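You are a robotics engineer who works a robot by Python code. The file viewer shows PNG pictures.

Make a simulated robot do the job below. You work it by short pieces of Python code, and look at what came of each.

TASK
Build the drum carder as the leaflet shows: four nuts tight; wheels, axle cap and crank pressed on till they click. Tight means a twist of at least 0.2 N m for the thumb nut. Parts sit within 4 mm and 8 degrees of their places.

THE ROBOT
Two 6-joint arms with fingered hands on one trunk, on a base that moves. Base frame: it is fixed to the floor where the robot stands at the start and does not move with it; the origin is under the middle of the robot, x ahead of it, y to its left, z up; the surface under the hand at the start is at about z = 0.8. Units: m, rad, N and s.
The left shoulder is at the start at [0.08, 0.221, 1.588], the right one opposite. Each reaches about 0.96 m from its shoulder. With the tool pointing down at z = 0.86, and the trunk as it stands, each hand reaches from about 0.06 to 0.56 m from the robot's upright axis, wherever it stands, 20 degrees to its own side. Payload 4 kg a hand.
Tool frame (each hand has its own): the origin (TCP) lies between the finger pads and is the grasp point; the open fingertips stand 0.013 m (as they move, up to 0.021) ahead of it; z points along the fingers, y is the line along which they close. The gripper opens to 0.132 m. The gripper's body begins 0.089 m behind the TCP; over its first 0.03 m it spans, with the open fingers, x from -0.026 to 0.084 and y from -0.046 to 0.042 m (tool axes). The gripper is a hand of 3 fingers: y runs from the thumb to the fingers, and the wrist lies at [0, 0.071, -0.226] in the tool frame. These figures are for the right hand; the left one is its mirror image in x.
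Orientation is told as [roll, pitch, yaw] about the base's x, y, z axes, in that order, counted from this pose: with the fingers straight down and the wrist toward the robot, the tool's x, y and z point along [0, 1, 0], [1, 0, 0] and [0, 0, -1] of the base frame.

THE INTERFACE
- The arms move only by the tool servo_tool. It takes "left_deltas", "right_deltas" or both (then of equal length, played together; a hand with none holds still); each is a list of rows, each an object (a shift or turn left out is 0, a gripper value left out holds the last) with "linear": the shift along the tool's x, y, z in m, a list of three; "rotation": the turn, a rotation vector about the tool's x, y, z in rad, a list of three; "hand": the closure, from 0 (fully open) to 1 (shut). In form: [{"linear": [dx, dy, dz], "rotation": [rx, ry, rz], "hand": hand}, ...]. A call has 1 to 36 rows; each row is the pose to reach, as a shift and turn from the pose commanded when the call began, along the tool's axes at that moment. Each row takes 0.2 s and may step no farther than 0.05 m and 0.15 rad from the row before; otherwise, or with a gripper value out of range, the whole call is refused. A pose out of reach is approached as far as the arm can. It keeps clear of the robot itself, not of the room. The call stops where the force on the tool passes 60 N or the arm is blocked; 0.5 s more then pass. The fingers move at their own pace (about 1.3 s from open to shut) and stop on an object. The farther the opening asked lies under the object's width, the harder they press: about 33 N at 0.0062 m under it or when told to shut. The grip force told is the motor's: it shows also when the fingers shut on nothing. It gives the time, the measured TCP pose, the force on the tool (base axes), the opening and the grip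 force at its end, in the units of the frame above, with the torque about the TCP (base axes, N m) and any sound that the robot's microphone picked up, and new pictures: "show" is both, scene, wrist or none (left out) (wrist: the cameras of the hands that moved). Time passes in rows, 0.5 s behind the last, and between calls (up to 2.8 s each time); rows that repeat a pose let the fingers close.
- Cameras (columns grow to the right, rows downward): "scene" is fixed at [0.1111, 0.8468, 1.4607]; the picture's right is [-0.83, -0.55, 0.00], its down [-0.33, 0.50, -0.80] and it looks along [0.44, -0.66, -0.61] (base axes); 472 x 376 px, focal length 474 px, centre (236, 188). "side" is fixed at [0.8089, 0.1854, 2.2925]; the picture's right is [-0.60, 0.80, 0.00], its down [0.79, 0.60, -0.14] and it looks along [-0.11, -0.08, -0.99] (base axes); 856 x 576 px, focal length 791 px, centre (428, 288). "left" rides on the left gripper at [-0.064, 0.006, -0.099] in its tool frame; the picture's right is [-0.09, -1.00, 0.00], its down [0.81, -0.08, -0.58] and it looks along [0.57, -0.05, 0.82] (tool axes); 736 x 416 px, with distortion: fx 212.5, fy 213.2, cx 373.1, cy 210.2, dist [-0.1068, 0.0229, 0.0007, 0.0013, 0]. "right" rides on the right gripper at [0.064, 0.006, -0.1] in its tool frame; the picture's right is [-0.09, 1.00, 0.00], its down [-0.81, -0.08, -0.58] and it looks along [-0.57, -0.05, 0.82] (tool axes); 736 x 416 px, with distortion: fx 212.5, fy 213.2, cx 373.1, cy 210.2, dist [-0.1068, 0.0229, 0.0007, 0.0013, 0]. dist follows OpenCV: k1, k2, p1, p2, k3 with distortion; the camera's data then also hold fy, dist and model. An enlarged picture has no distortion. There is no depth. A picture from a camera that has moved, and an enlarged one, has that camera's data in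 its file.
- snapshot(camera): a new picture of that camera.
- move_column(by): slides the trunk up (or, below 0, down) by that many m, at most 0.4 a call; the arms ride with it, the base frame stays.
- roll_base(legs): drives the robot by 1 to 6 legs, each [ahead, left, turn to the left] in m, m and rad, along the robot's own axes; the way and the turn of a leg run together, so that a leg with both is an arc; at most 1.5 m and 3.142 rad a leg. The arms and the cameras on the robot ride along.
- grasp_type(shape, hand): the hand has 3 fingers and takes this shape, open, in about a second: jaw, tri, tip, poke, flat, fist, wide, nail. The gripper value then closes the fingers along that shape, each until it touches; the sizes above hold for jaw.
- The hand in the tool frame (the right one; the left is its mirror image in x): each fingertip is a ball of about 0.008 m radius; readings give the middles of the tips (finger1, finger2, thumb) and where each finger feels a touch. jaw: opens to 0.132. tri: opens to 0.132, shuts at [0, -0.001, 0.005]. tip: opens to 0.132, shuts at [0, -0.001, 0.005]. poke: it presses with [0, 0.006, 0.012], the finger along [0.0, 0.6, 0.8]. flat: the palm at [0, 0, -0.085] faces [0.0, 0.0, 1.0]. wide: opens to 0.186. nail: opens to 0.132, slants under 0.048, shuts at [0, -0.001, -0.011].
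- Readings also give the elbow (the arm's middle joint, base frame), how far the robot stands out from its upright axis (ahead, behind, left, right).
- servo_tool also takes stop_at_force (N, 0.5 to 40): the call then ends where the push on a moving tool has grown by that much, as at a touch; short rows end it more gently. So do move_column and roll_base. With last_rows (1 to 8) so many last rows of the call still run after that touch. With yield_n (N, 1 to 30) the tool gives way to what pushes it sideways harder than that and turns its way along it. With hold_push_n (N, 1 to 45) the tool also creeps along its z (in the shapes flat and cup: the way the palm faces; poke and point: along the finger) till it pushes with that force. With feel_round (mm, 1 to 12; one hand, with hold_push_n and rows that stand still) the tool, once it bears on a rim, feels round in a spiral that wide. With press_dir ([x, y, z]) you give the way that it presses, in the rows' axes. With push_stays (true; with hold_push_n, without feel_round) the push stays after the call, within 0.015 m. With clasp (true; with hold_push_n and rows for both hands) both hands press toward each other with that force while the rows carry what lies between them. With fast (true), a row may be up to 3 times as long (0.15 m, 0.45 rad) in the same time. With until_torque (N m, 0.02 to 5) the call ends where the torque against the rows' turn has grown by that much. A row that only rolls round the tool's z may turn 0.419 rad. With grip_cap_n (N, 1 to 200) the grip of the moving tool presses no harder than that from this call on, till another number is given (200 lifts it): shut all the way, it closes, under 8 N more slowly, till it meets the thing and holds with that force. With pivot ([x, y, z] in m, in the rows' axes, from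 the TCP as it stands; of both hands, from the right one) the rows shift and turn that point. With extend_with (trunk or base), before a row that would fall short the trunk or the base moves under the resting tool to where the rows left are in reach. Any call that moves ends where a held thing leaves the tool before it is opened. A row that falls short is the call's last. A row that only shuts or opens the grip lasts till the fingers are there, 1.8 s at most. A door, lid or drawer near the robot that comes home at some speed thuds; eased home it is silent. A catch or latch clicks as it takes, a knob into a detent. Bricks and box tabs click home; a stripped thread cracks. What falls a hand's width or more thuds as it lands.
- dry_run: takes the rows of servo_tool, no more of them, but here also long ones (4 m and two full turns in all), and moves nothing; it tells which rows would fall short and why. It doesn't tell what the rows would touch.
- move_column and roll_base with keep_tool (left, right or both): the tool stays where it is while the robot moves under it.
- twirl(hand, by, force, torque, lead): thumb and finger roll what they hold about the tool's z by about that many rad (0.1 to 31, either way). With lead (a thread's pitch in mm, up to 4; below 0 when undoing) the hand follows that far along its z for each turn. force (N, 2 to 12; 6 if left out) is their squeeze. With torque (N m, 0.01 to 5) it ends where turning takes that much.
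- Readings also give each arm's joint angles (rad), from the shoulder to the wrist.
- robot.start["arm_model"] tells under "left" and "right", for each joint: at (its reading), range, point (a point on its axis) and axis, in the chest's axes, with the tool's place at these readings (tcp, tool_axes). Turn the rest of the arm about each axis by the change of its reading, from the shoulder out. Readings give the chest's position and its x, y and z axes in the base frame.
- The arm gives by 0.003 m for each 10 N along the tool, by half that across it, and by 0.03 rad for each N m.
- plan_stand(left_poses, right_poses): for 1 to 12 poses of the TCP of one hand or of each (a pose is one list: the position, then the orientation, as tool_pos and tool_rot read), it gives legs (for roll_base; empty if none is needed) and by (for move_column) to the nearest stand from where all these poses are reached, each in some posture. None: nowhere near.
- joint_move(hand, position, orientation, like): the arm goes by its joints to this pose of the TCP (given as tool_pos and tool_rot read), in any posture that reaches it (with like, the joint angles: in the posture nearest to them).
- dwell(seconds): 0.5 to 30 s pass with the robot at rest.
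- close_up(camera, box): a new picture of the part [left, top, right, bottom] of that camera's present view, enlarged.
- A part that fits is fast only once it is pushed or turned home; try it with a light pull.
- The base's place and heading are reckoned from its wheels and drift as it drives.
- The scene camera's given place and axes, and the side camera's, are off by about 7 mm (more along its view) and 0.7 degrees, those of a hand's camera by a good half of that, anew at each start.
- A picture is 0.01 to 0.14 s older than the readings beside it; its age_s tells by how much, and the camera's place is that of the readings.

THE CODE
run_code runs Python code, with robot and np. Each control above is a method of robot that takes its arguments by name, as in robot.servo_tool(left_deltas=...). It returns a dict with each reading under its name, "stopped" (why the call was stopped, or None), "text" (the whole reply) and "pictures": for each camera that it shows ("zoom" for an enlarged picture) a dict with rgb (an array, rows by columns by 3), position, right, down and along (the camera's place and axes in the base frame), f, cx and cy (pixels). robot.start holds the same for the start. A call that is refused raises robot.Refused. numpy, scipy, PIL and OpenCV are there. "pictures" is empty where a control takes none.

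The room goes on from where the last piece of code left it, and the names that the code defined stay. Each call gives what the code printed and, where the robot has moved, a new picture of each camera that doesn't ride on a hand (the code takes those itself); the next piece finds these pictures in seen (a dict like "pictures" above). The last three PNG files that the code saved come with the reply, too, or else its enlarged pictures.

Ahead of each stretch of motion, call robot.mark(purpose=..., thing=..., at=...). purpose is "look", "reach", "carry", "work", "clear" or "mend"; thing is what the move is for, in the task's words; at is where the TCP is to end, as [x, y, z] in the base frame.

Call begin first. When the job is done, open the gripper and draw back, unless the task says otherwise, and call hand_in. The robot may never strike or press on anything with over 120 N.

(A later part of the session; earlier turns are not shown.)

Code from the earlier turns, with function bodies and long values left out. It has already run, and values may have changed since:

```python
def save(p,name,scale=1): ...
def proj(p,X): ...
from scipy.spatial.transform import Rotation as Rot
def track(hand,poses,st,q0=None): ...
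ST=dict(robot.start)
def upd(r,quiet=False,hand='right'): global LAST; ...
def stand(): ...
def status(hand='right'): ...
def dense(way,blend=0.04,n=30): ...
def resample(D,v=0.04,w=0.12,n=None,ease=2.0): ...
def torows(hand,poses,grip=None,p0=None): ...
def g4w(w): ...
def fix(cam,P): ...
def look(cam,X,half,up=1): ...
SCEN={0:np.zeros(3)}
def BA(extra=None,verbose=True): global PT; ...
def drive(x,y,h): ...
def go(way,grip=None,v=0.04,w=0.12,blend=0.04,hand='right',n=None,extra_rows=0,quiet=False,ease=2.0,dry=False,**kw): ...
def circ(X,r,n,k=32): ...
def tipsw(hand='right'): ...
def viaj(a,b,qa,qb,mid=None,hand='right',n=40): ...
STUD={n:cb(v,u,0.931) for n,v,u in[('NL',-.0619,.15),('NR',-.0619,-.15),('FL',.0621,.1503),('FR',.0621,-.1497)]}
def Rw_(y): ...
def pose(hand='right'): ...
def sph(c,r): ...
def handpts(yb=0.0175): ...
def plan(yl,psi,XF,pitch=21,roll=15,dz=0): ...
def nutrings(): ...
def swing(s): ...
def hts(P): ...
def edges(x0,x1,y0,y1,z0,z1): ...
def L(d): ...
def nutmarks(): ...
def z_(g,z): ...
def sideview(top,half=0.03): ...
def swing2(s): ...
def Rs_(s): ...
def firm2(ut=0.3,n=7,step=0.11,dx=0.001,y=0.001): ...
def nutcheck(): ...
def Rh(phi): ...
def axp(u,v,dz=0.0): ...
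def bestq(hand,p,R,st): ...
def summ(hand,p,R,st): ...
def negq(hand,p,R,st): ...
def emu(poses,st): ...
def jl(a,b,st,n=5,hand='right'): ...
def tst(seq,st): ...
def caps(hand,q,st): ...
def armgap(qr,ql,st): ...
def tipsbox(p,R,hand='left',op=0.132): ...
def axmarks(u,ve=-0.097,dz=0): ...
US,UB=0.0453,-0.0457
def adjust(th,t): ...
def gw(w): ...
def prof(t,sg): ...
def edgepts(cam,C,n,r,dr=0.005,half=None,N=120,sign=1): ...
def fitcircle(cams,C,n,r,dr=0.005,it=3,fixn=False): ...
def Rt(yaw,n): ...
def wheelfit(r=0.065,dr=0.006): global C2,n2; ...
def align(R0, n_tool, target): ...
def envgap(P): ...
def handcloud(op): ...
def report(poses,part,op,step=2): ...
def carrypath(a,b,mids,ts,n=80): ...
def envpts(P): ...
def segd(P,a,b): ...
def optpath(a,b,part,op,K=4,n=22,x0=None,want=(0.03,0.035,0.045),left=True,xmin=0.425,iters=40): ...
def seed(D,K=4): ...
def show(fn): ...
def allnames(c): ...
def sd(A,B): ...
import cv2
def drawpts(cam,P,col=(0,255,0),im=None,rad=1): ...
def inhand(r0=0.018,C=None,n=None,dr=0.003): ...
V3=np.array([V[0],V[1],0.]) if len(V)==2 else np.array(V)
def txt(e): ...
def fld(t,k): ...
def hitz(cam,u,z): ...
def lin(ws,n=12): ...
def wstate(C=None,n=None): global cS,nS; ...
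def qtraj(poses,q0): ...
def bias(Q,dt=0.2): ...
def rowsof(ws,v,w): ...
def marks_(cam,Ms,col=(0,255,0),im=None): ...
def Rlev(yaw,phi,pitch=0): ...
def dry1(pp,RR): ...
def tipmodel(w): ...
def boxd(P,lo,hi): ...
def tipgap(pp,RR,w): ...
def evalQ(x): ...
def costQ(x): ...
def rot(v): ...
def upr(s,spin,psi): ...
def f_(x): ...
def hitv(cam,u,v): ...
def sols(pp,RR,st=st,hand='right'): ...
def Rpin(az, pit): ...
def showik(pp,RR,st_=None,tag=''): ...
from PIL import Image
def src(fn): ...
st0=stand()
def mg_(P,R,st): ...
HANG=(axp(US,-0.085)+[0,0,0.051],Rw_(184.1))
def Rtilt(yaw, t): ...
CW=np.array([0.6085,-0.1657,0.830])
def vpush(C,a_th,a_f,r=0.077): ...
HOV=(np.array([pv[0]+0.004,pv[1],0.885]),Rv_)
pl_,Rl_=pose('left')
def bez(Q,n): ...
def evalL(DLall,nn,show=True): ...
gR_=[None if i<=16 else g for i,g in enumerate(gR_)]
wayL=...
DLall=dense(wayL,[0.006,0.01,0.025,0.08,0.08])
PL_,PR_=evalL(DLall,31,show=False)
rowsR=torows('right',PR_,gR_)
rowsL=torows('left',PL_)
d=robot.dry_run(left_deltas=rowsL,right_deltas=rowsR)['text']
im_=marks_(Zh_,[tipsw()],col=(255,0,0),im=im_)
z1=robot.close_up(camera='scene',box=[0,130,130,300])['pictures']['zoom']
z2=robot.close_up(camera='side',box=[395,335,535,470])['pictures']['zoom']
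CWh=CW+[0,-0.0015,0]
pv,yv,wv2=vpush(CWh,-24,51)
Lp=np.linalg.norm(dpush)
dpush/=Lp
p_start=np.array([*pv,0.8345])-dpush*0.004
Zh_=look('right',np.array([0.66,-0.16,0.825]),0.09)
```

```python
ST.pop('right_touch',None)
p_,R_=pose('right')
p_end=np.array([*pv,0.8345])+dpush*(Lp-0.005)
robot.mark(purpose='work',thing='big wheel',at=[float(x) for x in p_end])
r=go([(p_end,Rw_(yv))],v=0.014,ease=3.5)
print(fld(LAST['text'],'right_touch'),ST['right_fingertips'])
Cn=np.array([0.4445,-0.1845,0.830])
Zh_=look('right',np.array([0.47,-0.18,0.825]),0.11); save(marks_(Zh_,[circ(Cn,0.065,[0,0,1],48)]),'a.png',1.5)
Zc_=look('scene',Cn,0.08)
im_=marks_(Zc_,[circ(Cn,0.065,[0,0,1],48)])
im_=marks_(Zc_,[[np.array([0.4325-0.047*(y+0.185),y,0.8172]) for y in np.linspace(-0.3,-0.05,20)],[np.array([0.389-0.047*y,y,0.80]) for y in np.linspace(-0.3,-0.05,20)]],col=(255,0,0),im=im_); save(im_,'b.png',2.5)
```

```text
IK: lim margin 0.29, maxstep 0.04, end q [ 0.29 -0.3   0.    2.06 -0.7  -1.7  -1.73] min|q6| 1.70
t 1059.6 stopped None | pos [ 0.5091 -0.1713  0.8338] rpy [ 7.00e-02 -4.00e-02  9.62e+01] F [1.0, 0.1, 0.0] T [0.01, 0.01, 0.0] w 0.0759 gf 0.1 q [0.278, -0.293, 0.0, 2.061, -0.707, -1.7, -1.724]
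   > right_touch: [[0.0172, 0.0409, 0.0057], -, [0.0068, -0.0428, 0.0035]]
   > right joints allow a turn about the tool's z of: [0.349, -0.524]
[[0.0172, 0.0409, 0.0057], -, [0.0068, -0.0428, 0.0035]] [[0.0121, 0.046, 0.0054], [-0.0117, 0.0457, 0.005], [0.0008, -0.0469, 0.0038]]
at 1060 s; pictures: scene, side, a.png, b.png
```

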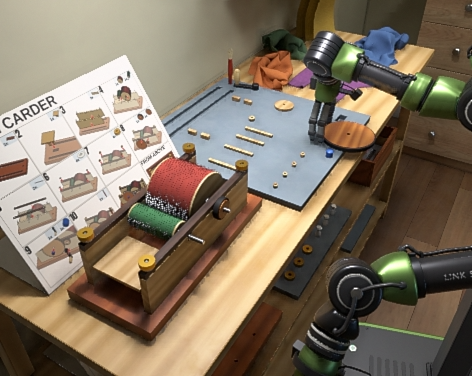

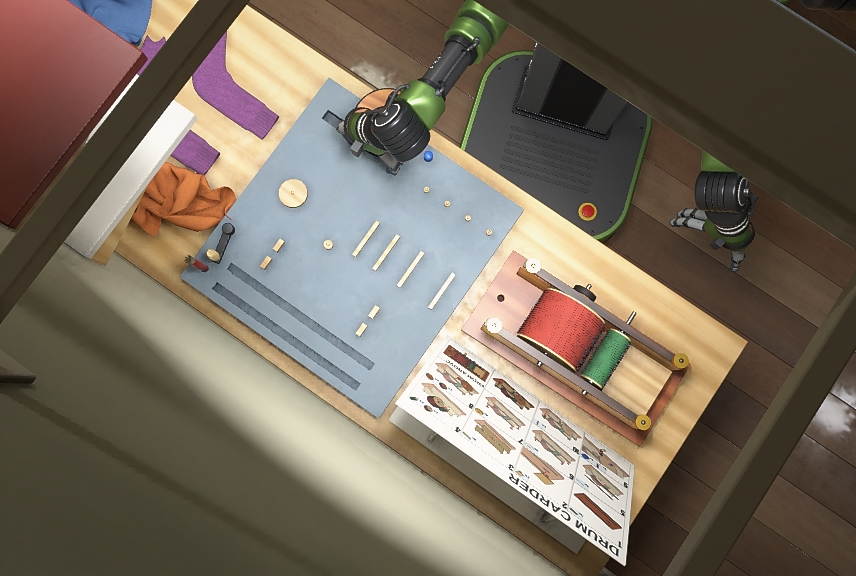

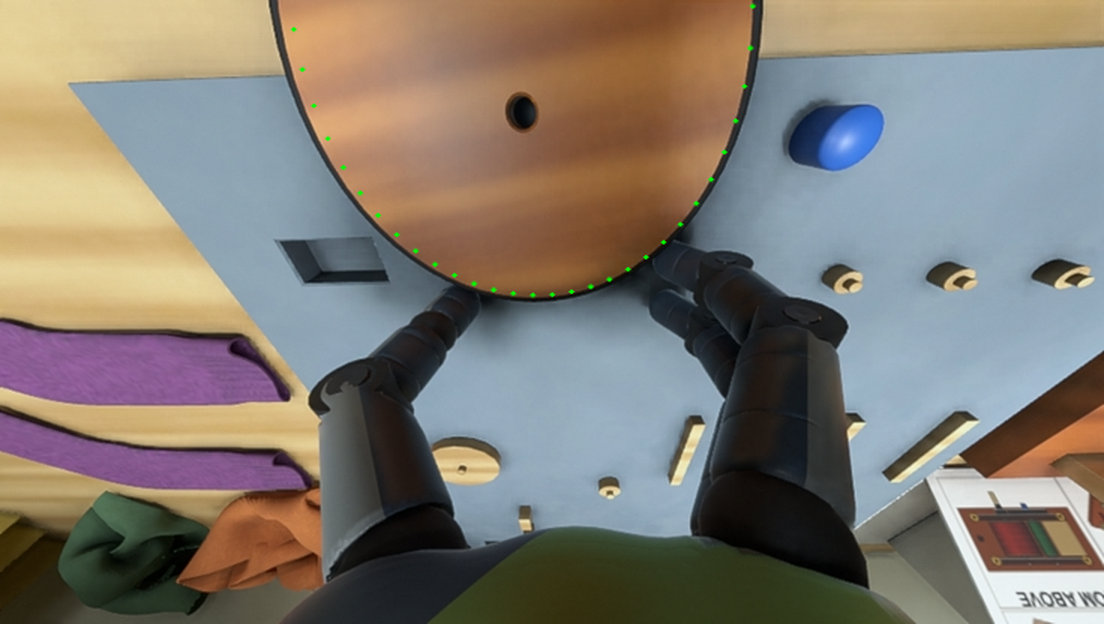

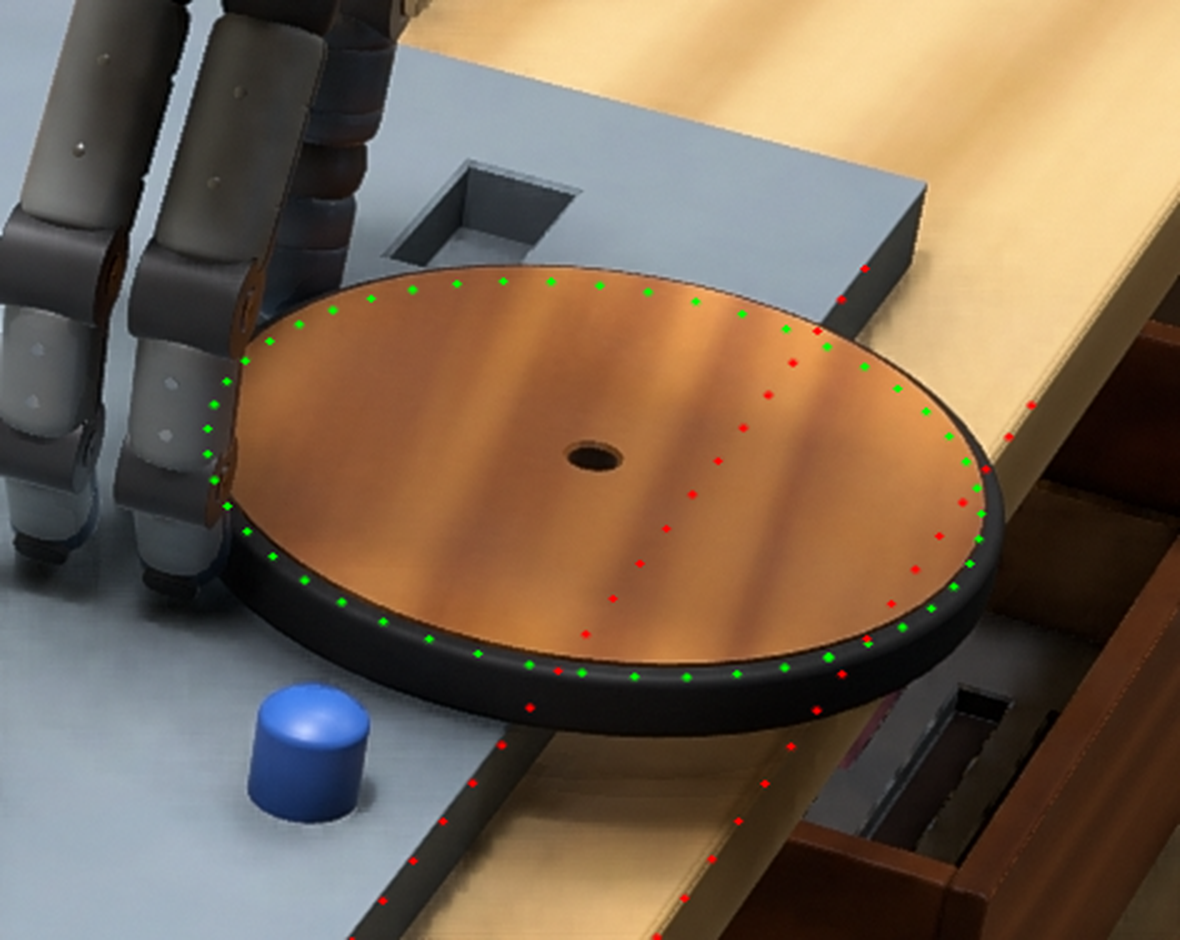

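```python
C1_,n1_=fitcircle(['right'],[0.4445,-0.186,0.832],[0,0,1],0.065,dr=0.004)
C2_,n2_=fitcircle(['right','scene'],C1_,[0,0,1],0.065,dr=0.004)
Zh_=look('right',np.array([0.47,-0.18,0.825]),0.11)
print('hole',hitz(Zh_,np.array([521.5,111.5])/1.5,C2_[2]))
for u_ in ([69,83],[280,76],[765,58],[1100,47]):
    print('mat edge',hitz(Zh_,np.array(u_)/1.5,0.8172).round(4), hitz(Zh_,np.array(u_)/1.5,0.819).round(4))
Zs_=look('side',np.array([0.42,-0.2,0.82]),0.09)
im_=marks_(Zs_,[circ(C2_,0.065,[0,0,1],48)])
im_=marks_(Zs_,[[np.array([0.4325-0.047*(y+0.185),y,0.8172]) for y in np.linspace(-0.3,-0.05,20)],[np.array([0.389-0.047*y,y,0.80]) for y in np.linspace(-0.3,-0.05,20)]],col=(255,0,0),im=im_); save(im_,'b.png',1.5)
Zr_=robot.snapshot(camera='right')['pictures']['right']; save(Zr_,'a.png',1.7)
Zc_=look('scene',np.array([0.43,-0.13,0.82]),0.03); save(Zc_,'c.png',2.5)
```

```text
['right'] C [ 0.4447 -0.1852  0.8324] n [0.0016 0.0136 0.9999] pts 59 med res 0.046
['right', 'scene'] C [ 0.4446 -0.1854  0.8322] n [-0.0032  0.0025  1.    ] pts 164 med res 0.133
hole [ 0.44421735 -0.18588303  0.83215114]
mat edge [ 0.4384 -0.3358  0.8172] [ 0.4385 -0.3334  0.819 ]
mat edge [ 0.4357 -0.2655  0.8172] [ 0.4359 -0.2641  0.819 ]
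mat edge [ 0.4293 -0.1095  0.8172] [ 0.4296 -0.1104  0.819 ]
mat edge [ 0.4254 -0.006   0.8172] [ 0.4257 -0.0085  0.819 ]
at 1060 s; pictures: b.png, a.png, c.png
```

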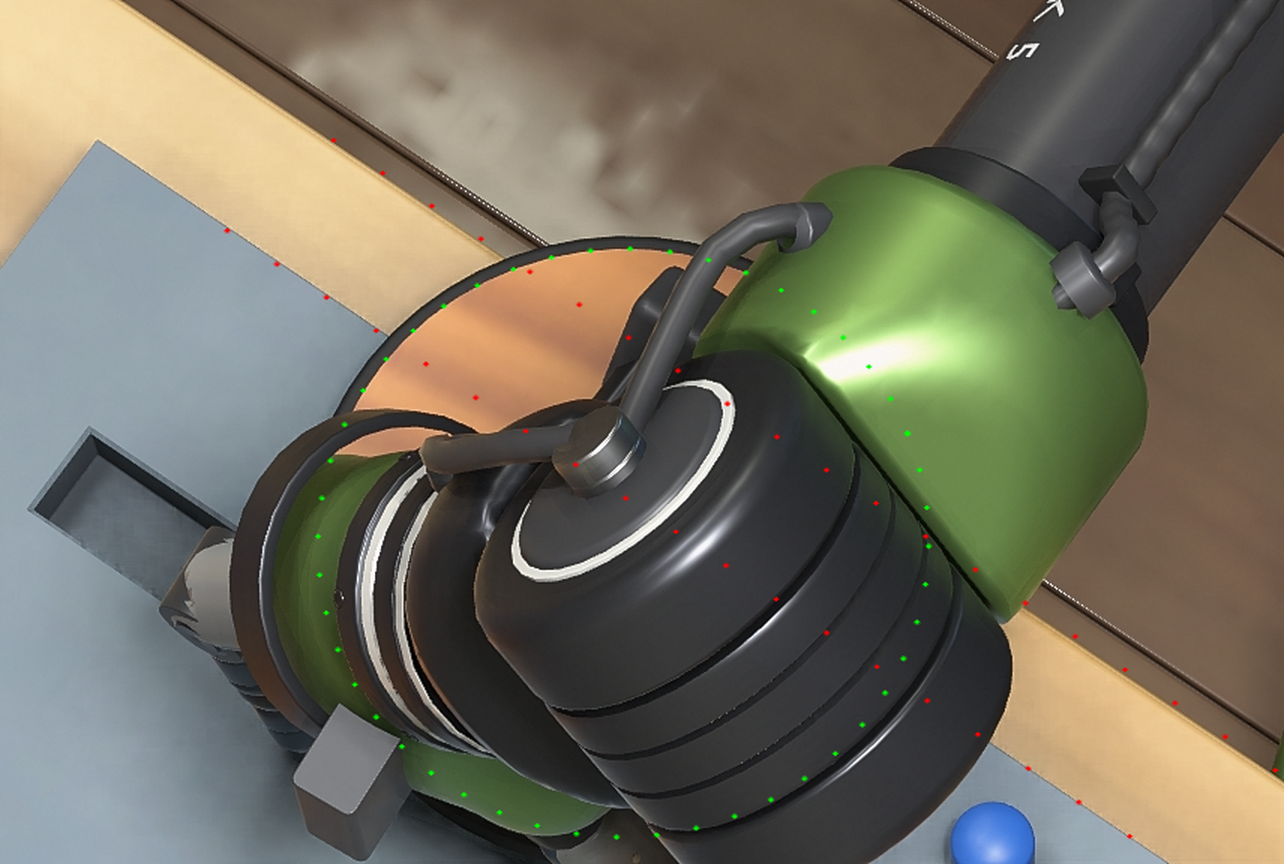

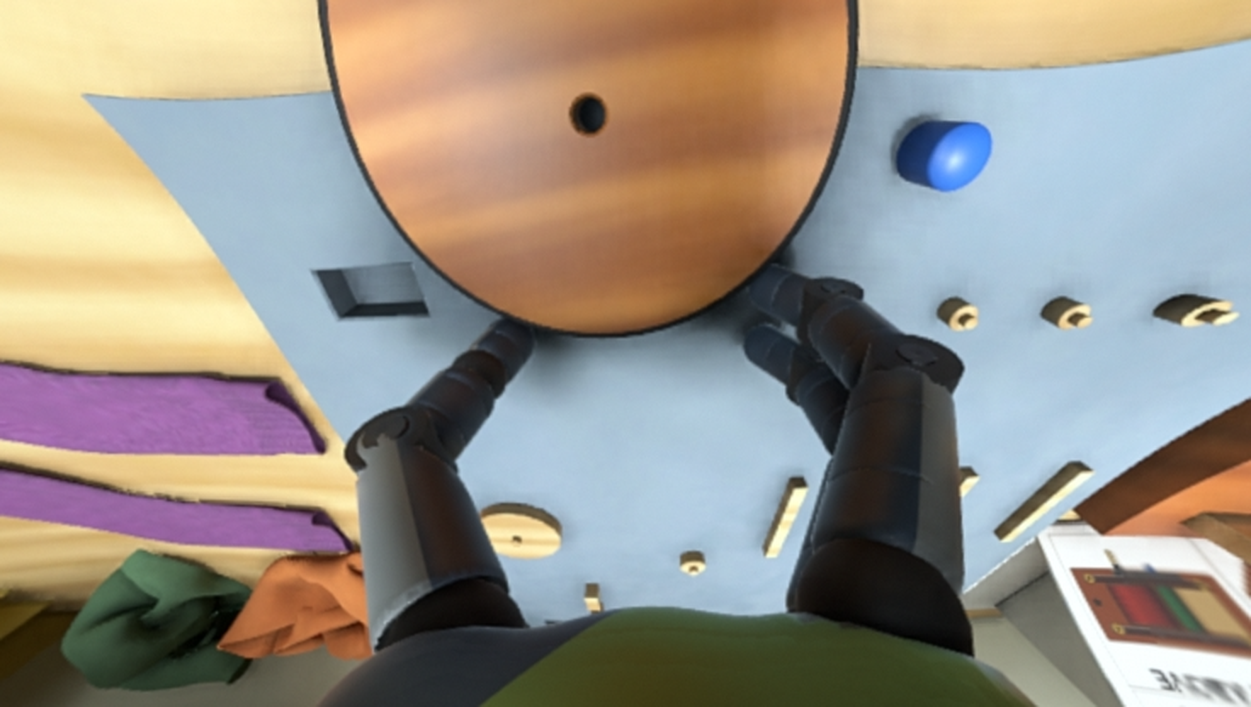

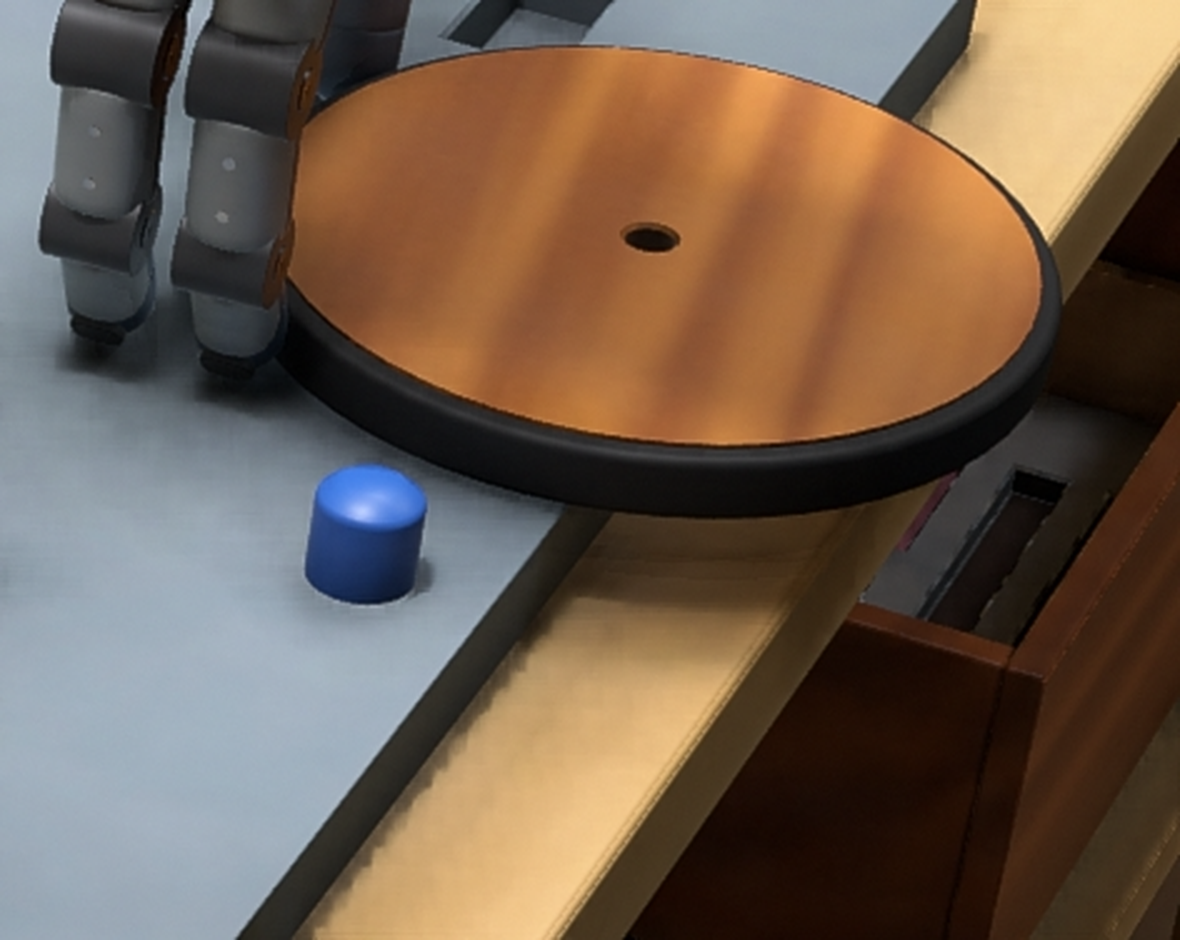

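```python
print({k:np.round(v,3) for k,v in SCEN.items()})
CWf=np.array([0.4394,-0.186,0.8247])
def pinchpose(az,pit,xb=0.3868,C=CWf):
    R=Rpin(az,pit); d=np.array([np.cos(np.radians(az)),np.sin(np.radians(az)),0]); r0=(C[0]-xb)/d[0]
    return C-d*r0-R@np.array([0,0,0.0042]),R,r0
for (dx,dy) in ((-0.13,0.04),(-0.15,0.03),(-0.16,0.06)):
  for cz in (1.40,):
    st_=(st0[0]+dx,st0[1]+dy,st0[2],cz); print(dx,dy,cz)
    pp_,RR_,r0_=pinchpose(5,3)
    showik(np.array([0.513+dx,-0.171+dy,0.89]),Rw_(96),st_,' after drive')
    showik(pp_-RR_[:,2]*0.045,RR_,st_,' pre  '); showik(pp_,RR_,st_,' pinch')
    piv=CWf+np.array([0.069*np.cos(0.087),0.069*np.sin(0.087),-0.0075])
    for th in (15,30,45,60):
        Q_=Rot.from_rotvec(RR_[:,0]*np.radians(th)).as_matrix(); showik(piv+Q_@(pp_-piv),Q_@RR_,st_,' tilt %d'%th)
    showik(*HANG,st_,' hang'); showik(axp(US,-0.095),Rh(0),st_,' press0');showik(axp(US,-0.105),Rh(30),st_,' press30'); showik(np.array([0.45,-0.084,0.83]),Rw_(100),st_,' cap')
```

```text
{0: array([0., 0., 0.]), 1: array([ 0.054, -0.186,  0.   ]), 2: array([0.09 , 0.124, 0.   ]), 3: array([ 0.1 , -0.08,  0.  ]), 4: array([0.092, 0.122, 0.   ]), 5: array([ 0.094, -0.033,  0.   ]), 6: array([0.092, 0.059, 0.   ]), 7: array([0.078, 0.202, 0.   ]), 8: array([0.08 , 0.059, 0.   ])}
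-0.13 0.04 1.4
 after drive [([0.29, -0.26, 2.2, -0.73, -1.82, -1.84], 0.18)]
 pre   [([1.82, -0.57, 1.79, 0.86, -1.32, -1.82], 0.05)]
 pinch [([1.51, -0.55, 1.77, 0.89, -1.09, -1.62], 0.36)]
 tilt 15 [([1.3, -0.59, 2.06, 0.51, -1.2, -1.15], 0.51)]
 tilt 30 [([1.05, -0.51, 2.23, 0.21, -1.51, -0.77], 0.33)]
 tilt 45 [([0.84, -0.31, 2.27, 0.02, -1.93, -0.56], 0.07)]
 tilt 60 [([0.7, -0.07, 2.16, -0.13, -2.3, -0.5], -0.29)]
 hang [([-0.63, 0.54, 1.36, -0.54, -1.45, -2.29], 0.56)]
 press0 [([-0.84, 0.16, 1.11, -2.15, -0.52, -2.5], 0.5)]
 press30 [([-0.87, 0.24, 0.89, -2.5, -0.93, -1.76], 0.36)]
 cap [([0.17, -0.11, 1.88, -0.71, -1.74, -1.69], 0.27)]
-0.15 0.03 1.4
 after drive [([0.29, -0.26, 2.2, -0.73, -1.82, -1.84], 0.18)]
 pre   [([1.66, -0.59, 1.79, 0.88, -1.2, -1.73], 0.21)]
 pinch [([1.35, -0.55, 1.77, 0.89, -0.98, -1.51], 0.52)]
 tilt 15 [([1.16, -0.58, 2.05, 0.47, -1.15, -1.02], 0.52)]
 tilt 30 [([0.95, -0.48, 2.21, 0.18, -1.5, -0.67], 0.35)]
 tilt 45 [([0.77, -0.27, 2.24, 0.02, -1.94, -0.5], 0.07)]
 tilt 60 [([0.65, -0.02, 2.12, -0.11, -2.3, -0.45], -0.3)]
 hang [([-0.61, 0.6, 1.27, -0.53, -1.41, -2.29], 0.6)]
 press0 [([-0.8, 0.21, 1.03, -2.22, -0.5, -2.43], 0.57)]
 press30 [([-0.83, 0.3, 0.8, -2.55, -0.93, -1.7], 0.31)]
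 cap [([0.15, -0.05, 1.82, -0.71, -1.74, -1.68], 0.26)]
-0.16 0.06 1.4
 after drive [([0.29, -0.26, 2.2, -0.73, -1.82, -1.84], 0.18)]
 pre   [([1.65, -0.51, 1.76, 0.87, -1.21, -1.69], 0.22)]
 pinch [([1.4, -0.48, 1.73, 0.88, -1.04, -1.51], 0.47)]
 tilt 15 [([1.23, -0.5, 2.01, 0.48, -1.21, -1.07], 0.56)]
 tilt 30 [([1.03, -0.41, 2.17, 0.2, -1.55, -0.74], 0.4)]
 tilt 45 [([0.85, -0.21, 2.19, 0.02, -1.95, -0.58], 0.06)]
 tilt 60 [([0.72, 0.02, 2.06, -0.13, -2.29, -0.53], -0.28)]
 hang [([-0.56, 0.54, 1.36, -0.51, -1.42, -2.34], 0.59)]
 press0 [([-0.75, 0.14, 1.13, -2.26, -0.45, -2.4], 0.6)]
 press30 [([-0.79, 0.21, 0.92, -2.59, -0.87, -1.68], 0.28)]
 cap [([0.24, -0.04, 1.81, -0.7, -1.69, -1.74], 0.32)]
at 1060 s; pictures: none, as the robot has not moved
```

```python
p_,R_=pose('right')
pe_=p_+dpush*0.005
poses=[(p_+dpush*s,R_) for s in (0.0017,0.0036,0.005,0.005)]+[(pe_-dpush*0.003+[0,0,0.0015],R_),(pe_-dpush*0.005+[0,0,0.010],R_),(pe_-dpush*0.005+[0,0,0.028],R_),(pe_-dpush*0.005+[0,0,0.05],R_),(pe_-dpush*0.005+[0,0,0.066],R_),(pe_-dpush*0.005+[0,0,0.072],R_)]
robot.mark(purpose='work',thing='big wheel',at=[float(x) for x in pe_])
r=upd(robot.servo_tool(right_deltas=torows('right',poses)))
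C3_,n3_=fitcircle(['right'],C2_+dpush*0.005,[0,0,1],0.065,dr=0.004)
C4_,n4_=fitcircle(['scene'],C3_,[0,0,1],0.065,dr=0.004,fixn=True)
ZREF=look('right',np.array([0.50,-0.15,0.82]),0.25); save(ZREF,'a.png',1.7)
```

```text
t 1062.4 stopped None | pos [ 0.5083 -0.171   0.9064] rpy [9.000e-02 7.000e-02 9.629e+01] F [-0.5, 0.6, -0.2] T [-0.02, 0.0, 0.03] w 0.0742 gf 0.0 q [0.278, -0.253, 0.0, 2.244, -0.738, -1.866, -1.874]
   > right joints allow a turn about the tool's z of: [0.175, -0.873]
['right'] C [ 0.4393 -0.1855  0.8328] n [-0.0137  0.0204  0.9997] pts 83 med res 0.035
['scene'] C [ 0.4389 -0.183   0.834 ] n [0. 0. 1.] pts 107 med res 0.091
at 1062 s; pictures: scene, side, a.png
```

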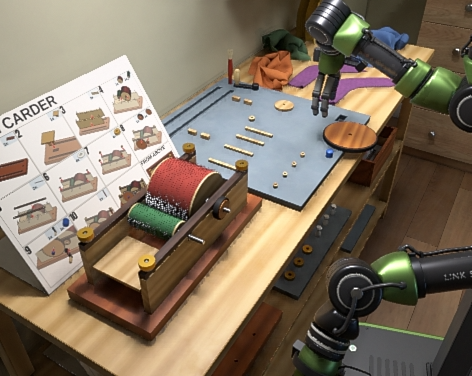

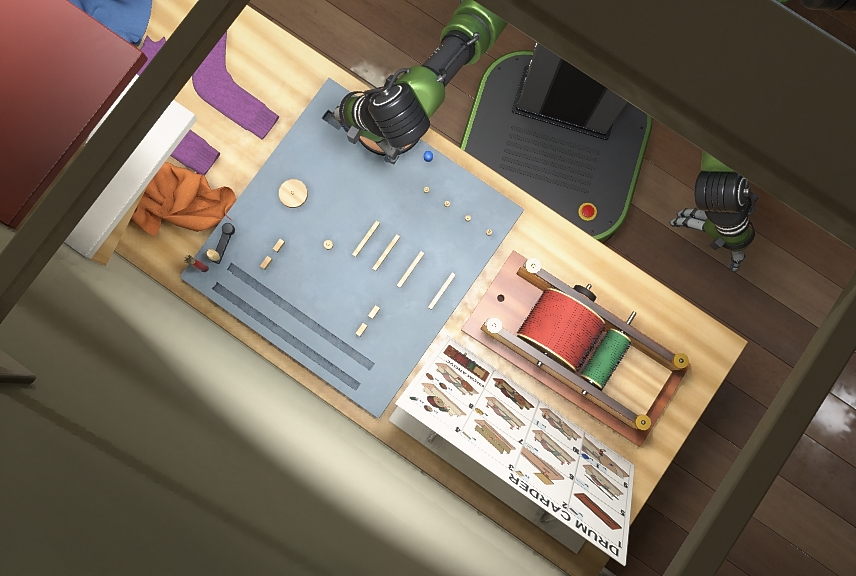

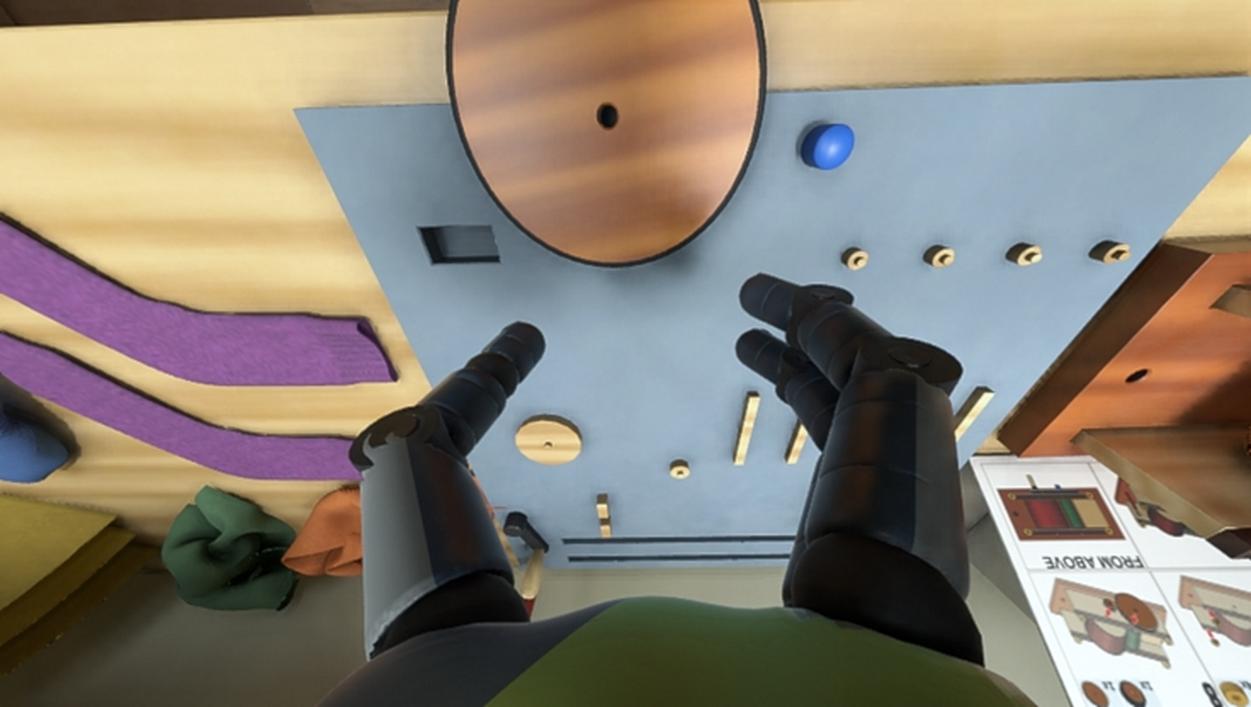

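```python
LMK={'cap':np.array([0.450,-0.084,0.826]),'p1':PT['W1'],'p4':PT['W4'],'pocket':np.array([0.502,-0.275,0.8172]),'cornerR':np.array([0.4384,-0.3358,0.8172]),'hole':np.array([0.5838,0.1908,0.8246]),'wheel':np.array([0.4393,-0.1855,0.8322])}
print({k:np.round(PT[k],4) for k in ('W1','W2','W3','W4','matNL','matNR')})
REF0={k:look('right',X,0.05) for k,X in LMK.items()}
REFS={'US_scene':look('scene',axp(US,-0.09),0.03),'US_side':look('side',axp(US,-0.09),0.03),'UB_scene':look('scene',axp(UB,-0.09),0.03),'UB_side':look('side',axp(UB,-0.09),0.03)}
SIDE0=fix('side',robot.snapshot(camera='side')['pictures']['side'])
pose0=pose('right'); st_before=stand()
tgt_=(st0[0]-0.15,st0[1]+0.03,st0[2])
robot.mark(purpose='reach',thing='big wheel',at=[float(x) for x in pose0[0]+np.array([-0.15,0.03,0])])
r=drive(*tgt_)
REF1={k:look('right',X,0.05) for k,X in LMK.items()}
Z1_=look('right',np.array([0.50,-0.15,0.82]),0.25); save(Z1_,'a.png',1.7)
```

```text
{'W1': array([0.4969, 0.0976, 0.8294]), 'W2': array([0.4992, 0.0497, 0.8294]), 'W3': array([0.5013, 0.0015, 0.8293]), 'W4': array([ 0.5034, -0.0462,  0.8295]), 'matNL': array([0.4189, 0.124 , 0.8171]), 'matNR': array([ 0.4396, -0.3352,  0.8171])}
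t 1064.2 stopped None | pos [ 0.3595 -0.1402  0.9061] rpy [-2.000e-02  8.000e-02  9.627e+01] F [-0.1, 1.1, -0.3] T [0.0, 0.04, -0.02] w 0.0742 gf 0.0 q [0.278, -0.253, 0.0, 2.244, -0.738, -1.868, -1.876]
stand [-0.0651  0.0902  0.3519  1.3983]
at 1064 s; pictures: scene, side, a.png
```

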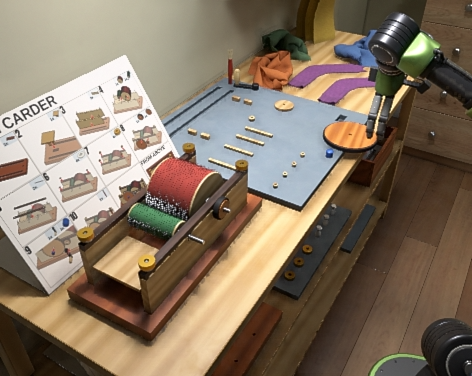

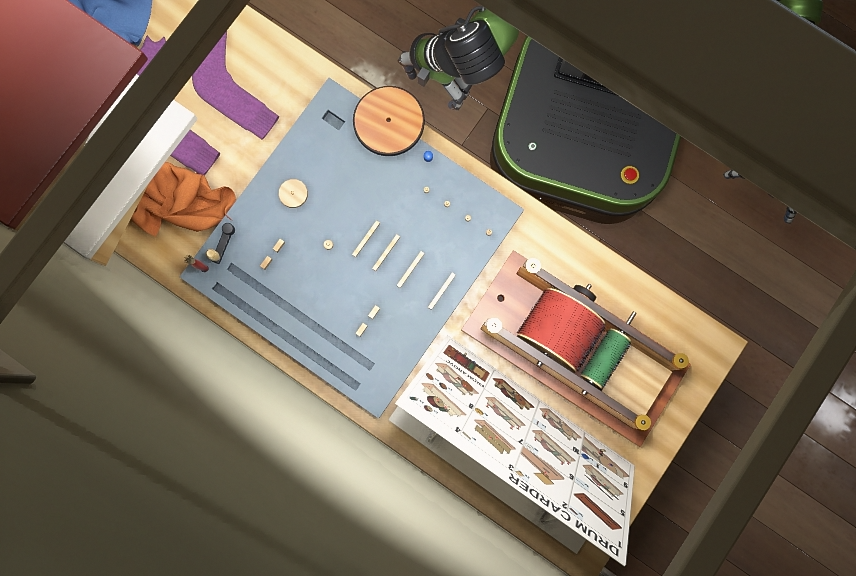

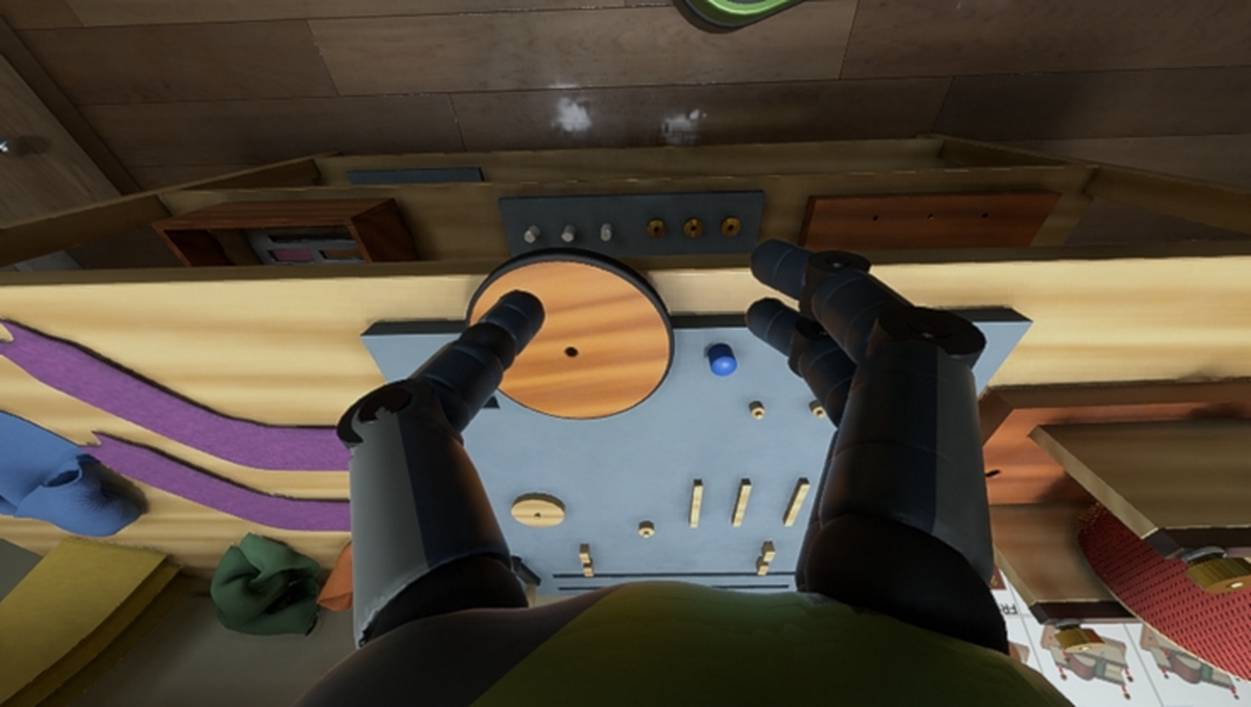

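```python
LM2={'matNR':PT['matNR'],'matNL':PT['matNL'],'wheelhole':np.array([0.4393,-0.1855,0.8322]),'W4':PT['W4'],'nutNR':np.array([*STUD['NR'][:2],0.933]),'nutFR':np.array([*STUD['FR'][:2],0.933]),'bNR':PT['bNR'],'hole':PT['hole']}
tiles=[];ZT={}
for k,X in LM2.items():
    Z=look('right',X,0.02); ZT[k]=Z; u_=proj(Z,X); 
    M_=np.array([[3,0,150-3*u_[0]+1],[0,3,150-3*u_[1]+1]],np.float32)
    t_=cv2.warpAffine(Z['rgb'],M_,(300,300),flags=cv2.INTER_CUBIC)
    t_=np.clip(255*(t_/255.)**0.7,0,255).astype(np.uint8)
    cv2.drawMarker(t_,(150,150),(0,255,0),cv2.MARKER_CROSS,16,1); cv2.putText(t_,k,(4,16),0,0.5,(255,255,0),1)
    for ax_,col in (([0.005,0,0],(255,0,0)),([0,0.005,0],(0,255,255))):
        w_=(proj(Z,X+ax_)-u_)*3+150; cv2.circle(t_,(int(round(w_[0])),int(round(w_[1]))),2,col,-1)
    tiles.append(t_)
save(np.vstack([np.hstack(tiles[:4]),np.hstack(tiles[4:])]),'a.png',1.5)
C5_,n5_=fitcircle(['right'],C3_,[0,0,1],0.065,dr=0.005)
```

```text
['right'] C [ 0.441  -0.1865  0.8319] n [1.2e-03 4.0e-04 1.0e+00] pts 104 med res 0.034
at 1064 s; pictures: a.png
```

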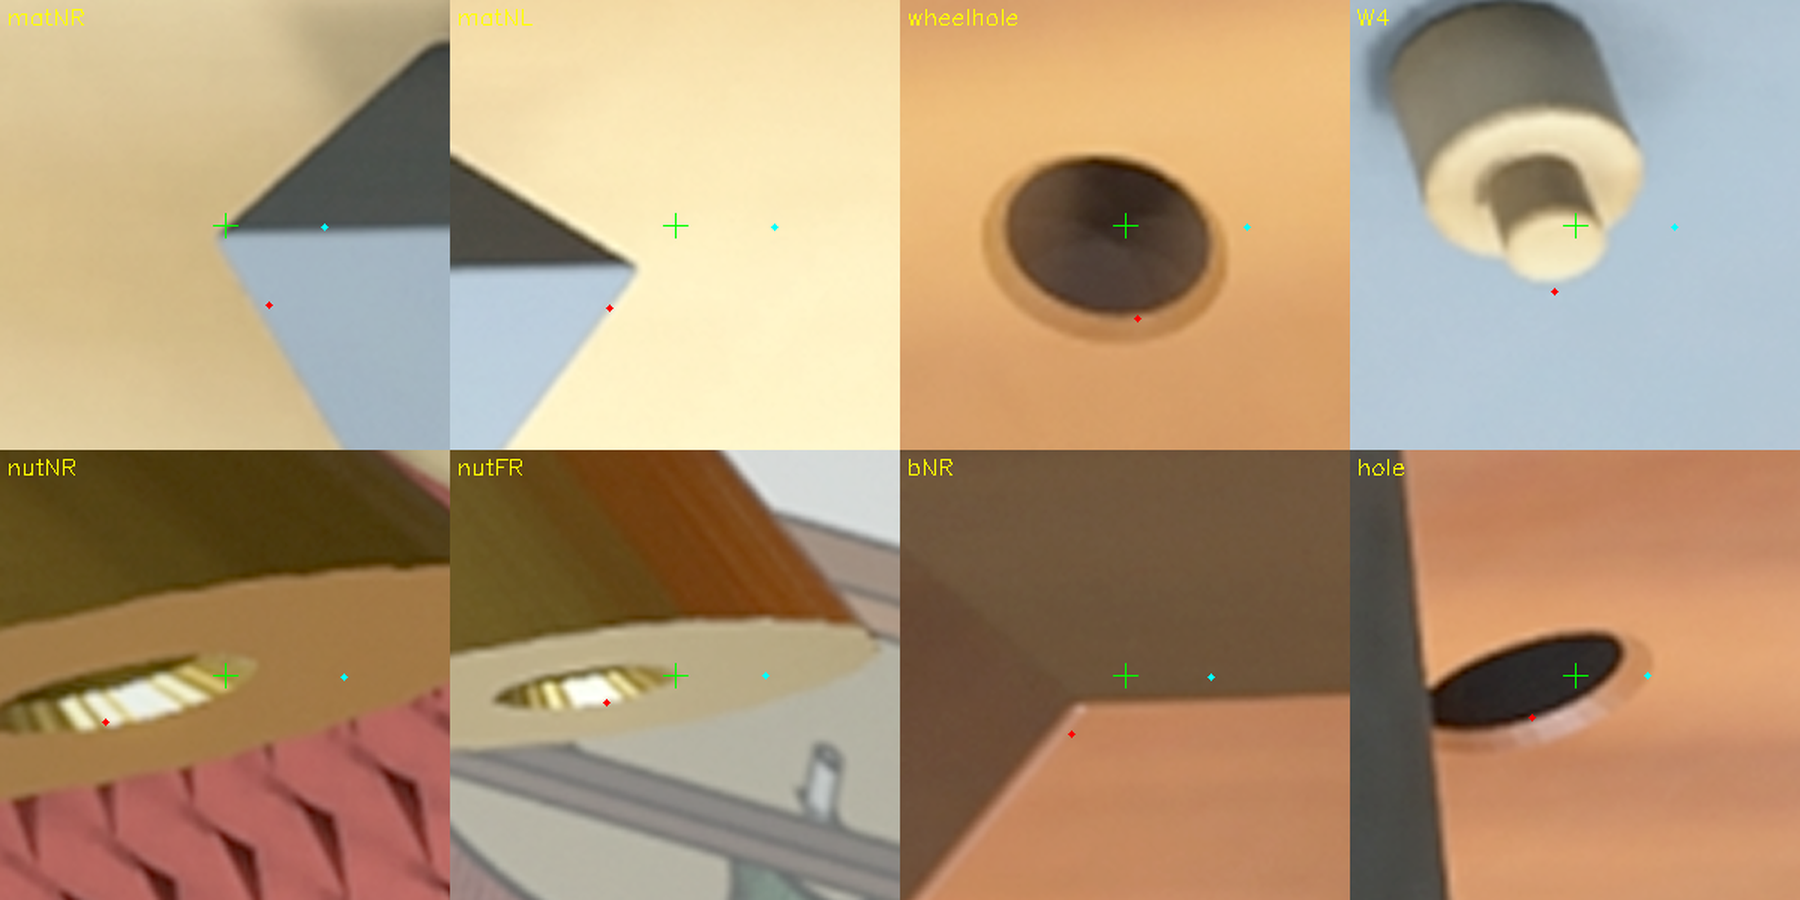

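```python
obs={'matNR':(0.5,-0.67),'matNL':(2.56,-0.2),'wheelhole':(1.7,-1.0),'W4':(1.5,-0.7),'nutNR':(2.2,-2.0),'nutFR':(2.8,-2.7),'bNR':(2.6,-1.0),'hole':(2.0,-1.9)}
def fitreg(obs,LMs):
    A_=[];b_=[]
    for k,d in obs.items():
        X=LMs[k]; A_+=[[-X[1],1,0],[X[0],0,1]]; b_+=[-d[0]*1e-3,-d[1]*1e-3]
    x=np.linalg.lstsq(np.array(A_),np.array(b_),rcond=None)[0]; print('th,t',x,'res mm',np.round((np.array(A_)@x-b_)*1e3,1)); return x
x_=fitreg(obs,LM2); adjust(x_[0],x_[1:])
C5_,n5_=fitcircle(['right'],C3_,[0,0,1],0.065,dr=0.005)
Zt_=look('right',np.array([0.40,-0.14,0.80]),0.06)
im_=marks_(Zt_,[[np.array([0.39-0.047*y,y,0.80]) for y in np.linspace(-0.3,-0.05,40)]],col=(255,0,0))
im_=marks_(Zt_,[circ(C5_-[0,0,0.0145],0.065,[0,0,1],64),circ(C5_,0.065,[0,0,1],64)],im=im_); save(im_,'a.png',1.8)
CWf=np.array([C5_[0],C5_[1],0.8245])
PINp,PINR,r0_=pinchpose(5,3,C=CWf); print('pinch',PINp,r0_)
PRE=(PINp-PINR[:,2]*0.045,PINR)
qa=np.array(ST['right_joint angles']); qb=negq('right',*PRE,stand())[0]
Dj=viaj(pose('right'),PRE,qa,qb)
def wheelgap(P,C=CWf):
    d=np.stack([np.hypot(P[:,0]-C[0],P[:,1]-C[1])-0.069,np.abs(P[:,2]-C[2])-0.0075],1); return np.linalg.norm(np.maximum(d,0),axis=1)+np.minimum(d.max(1),0)
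def tablegap(P): return boxd(np.c_[P[:,0]+0.047*P[:,1],P[:,1],P[:,2]],np.array([0.389,-1,0.74]),np.array([1,0.65,0.80]))
for p,R in Dj[::3]:
    Pc=p+handcloud(0.05)@R.T; print(np.round(p,3),np.round(R[:,2],2),'wheel %.3f table %.3f'%(wheelgap(Pc).min(),tablegap(Pc).min()))
```

```text
th,t [ 0.00404144 -0.00182339 -0.00077303] res mm [ 0.   0.3  0.2  0.7  0.6  0.  -0.1  0.6 -0.4 -0.7  0.1 -0.9  0.2  0.2
 -0.6 -0.3]
['right'] C [ 0.4398 -0.1855  0.8319] n [2.e-03 4.e-04 1.e+00] pts 104 med res 0.041
pinch [ 0.38262172 -0.1905241   0.82471981] 0.05323843942662609
[ 0.358 -0.14   0.906] [ 0. -0. -1.] wheel 0.060 table 0.094
[ 0.349 -0.145  0.882] [-0.01  0.1  -0.99] wheel 0.033 table 0.073
[ 0.34  -0.147  0.859] [-0.01  0.21 -0.98] wheel 0.021 table 0.060
[ 0.331 -0.146  0.84 ] [ 0.02  0.32 -0.95] wheel 0.031 table 0.053
[ 0.324 -0.142  0.824] [ 0.07  0.43 -0.9 ] wheel 0.041 table 0.051
[ 0.32  -0.137  0.812] [ 0.15  0.52 -0.84] wheel 0.045 table 0.049
[ 0.318 -0.133  0.804] [ 0.25  0.59 -0.77] wheel 0.046 table 0.047
[ 0.32  -0.129  0.799] [ 0.37  0.63 -0.68] wheel 0.044 table 0.044
[ 0.324 -0.129  0.798] [ 0.5   0.64 -0.58] wheel 0.039 table 0.041
[ 0.329 -0.132  0.8  ] [ 0.64  0.61 -0.48] wheel 0.029 table 0.039
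[ 0.335 -0.14   0.805] [ 0.76  0.53 -0.37] wheel 0.017 table 0.040
[ 0.34  -0.154  0.812] [ 0.87  0.42 -0.26] wheel 0.008 table 0.045
[ 0.341 -0.172  0.819] [ 0.95  0.27 -0.15] wheel 0.013 table 0.044
[ 0.338 -0.194  0.827] [ 0.99  0.09 -0.05] wheel 0.026 table 0.047
at 1064 s; pictures: a.png
```

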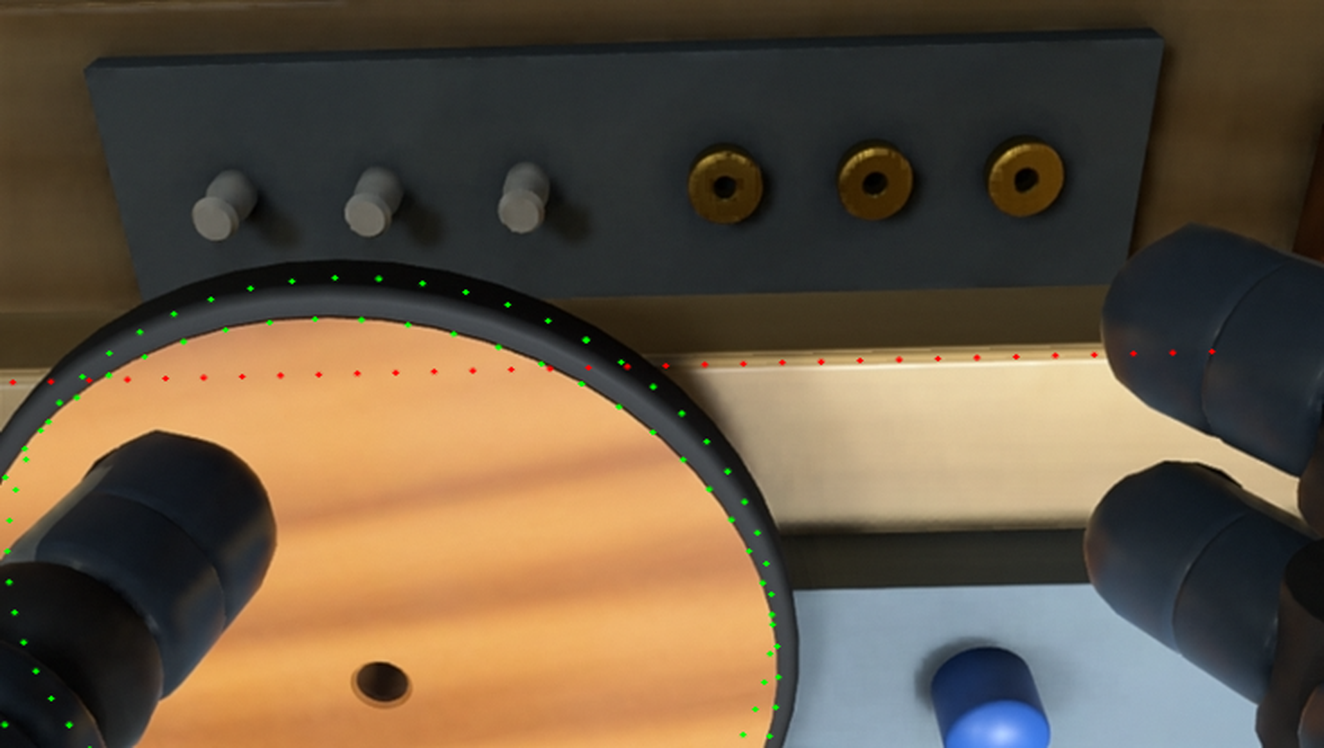

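```python
tt_=np.linspace(0,1,len(Dj))
a0,a1=pose('right')[0],PRE[0]
c1_,c2_=np.array([0.325,-0.145,0.865]),np.array([0.305,-0.15,0.83])
Dk=[((1-t)**3*a0+3*(1-t)**2*t*c1_+3*(1-t)*t*t*c2_+t**3*a1,R) for (p,R),t in zip(Dj,tt_)]
poses=resample(Dk,0.03,0.12,None,2.5); m_,Q_=track('right',poses,stand(),ST['right_joint angles']); print(len(poses),m_,np.abs(np.diff(Q_,axis=0)).max())
s_=stand(); trk=np.array([s_[0]-0.02*np.cos(s_[2]),s_[1]-0.02*np.sin(s_[2])])
for (p,R),q in list(zip(poses,Q_))[::2]:
    Pc=p+handcloud(0.05)@R.T; c=caps('right',q,s_); print(np.round(p,3),'wheel %.3f table %.3f'%(wheelgap(Pc).min(),tablegap(Pc).min()),np.round(q[[0,1,3,4,5,6]],2),'elbow',np.round(c['elbow'][0],2),'%.2f'%np.linalg.norm(c['elbow'][0][:2]-trk))
gs_=[g4w(0.0742+(0.030-0.0742)*np.clip(i/(len(poses)*0.6),0,1)) for i in range(1,len(poses)+1)]
rows=torows('right',poses,gs_); print(robot.dry_run(right_deltas=rows)['text'][:300])
```

```text
22 0.14040800442165957 0.11436812144933572
[ 0.357 -0.14   0.904] wheel 0.057 table 0.092 [ 0.3  -0.27  2.25 -0.71 -1.87 -1.88] elbow [ 0.02 -0.09  1.03] 0.21
[ 0.346 -0.142  0.89 ] wheel 0.039 table 0.079 [ 0.45 -0.29  2.25 -0.53 -1.85 -1.88] elbow [ 0.02 -0.08  1.03] 0.19
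[ 0.335 -0.145  0.875] wheel 0.031 table 0.072 [ 0.64 -0.31  2.23 -0.31 -1.82 -1.88] elbow [ 0.01 -0.07  1.03] 0.18
[ 0.328 -0.148  0.863] wheel 0.037 table 0.070 [ 0.84 -0.35  2.19 -0.12 -1.77 -1.87] elbow [ 0.   -0.05  1.03] 0.16
[ 0.324 -0.152  0.853] wheel 0.041 table 0.070 [ 1.02 -0.38  2.15  0.06 -1.71 -1.86] elbow [ 0.   -0.03  1.04] 0.14
[ 0.321 -0.157  0.845] wheel 0.038 table 0.069 [ 1.19 -0.42  2.1   0.22 -1.65 -1.86] elbow [ 0.01 -0.    1.04] 0.13
[ 0.321 -0.162  0.839] wheel 0.033 table 0.067 [ 1.35 -0.45  2.04  0.36 -1.58 -1.85] elbow [0.01 0.02 1.04] 0.12
[ 0.323 -0.169  0.834] wheel 0.029 table 0.064 [ 1.48 -0.49  1.97  0.5  -1.51 -1.84] elbow [0.02 0.04 1.05] 0.12
[ 0.326 -0.177  0.831] wheel 0.027 table 0.060 [ 1.59 -0.52  1.91  0.62 -1.43 -1.82] elbow [0.03 0.06 1.05] 0.12
[ 0.332 -0.186  0.828] wheel 0.027 table 0.054 [ 1.66 -0.56  1.85  0.75 -1.33 -1.78] elbow [0.04 0.07 1.06] 0.13
[ 0.337 -0.193  0.827] wheel 0.027 table 0.048 [ 1.67 -0.59  1.81  0.87 -1.22 -1.74] elbow [0.04 0.08 1.07] 0.13
every row is in reach
right fingertips at the last pose, as now bent (base frame): [[0.344, -0.186, 0.872], [0.346, -0.21, 0.873], [0.339, -0.199, 0.781]]
at 1064 s; pictures: scene, side
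```

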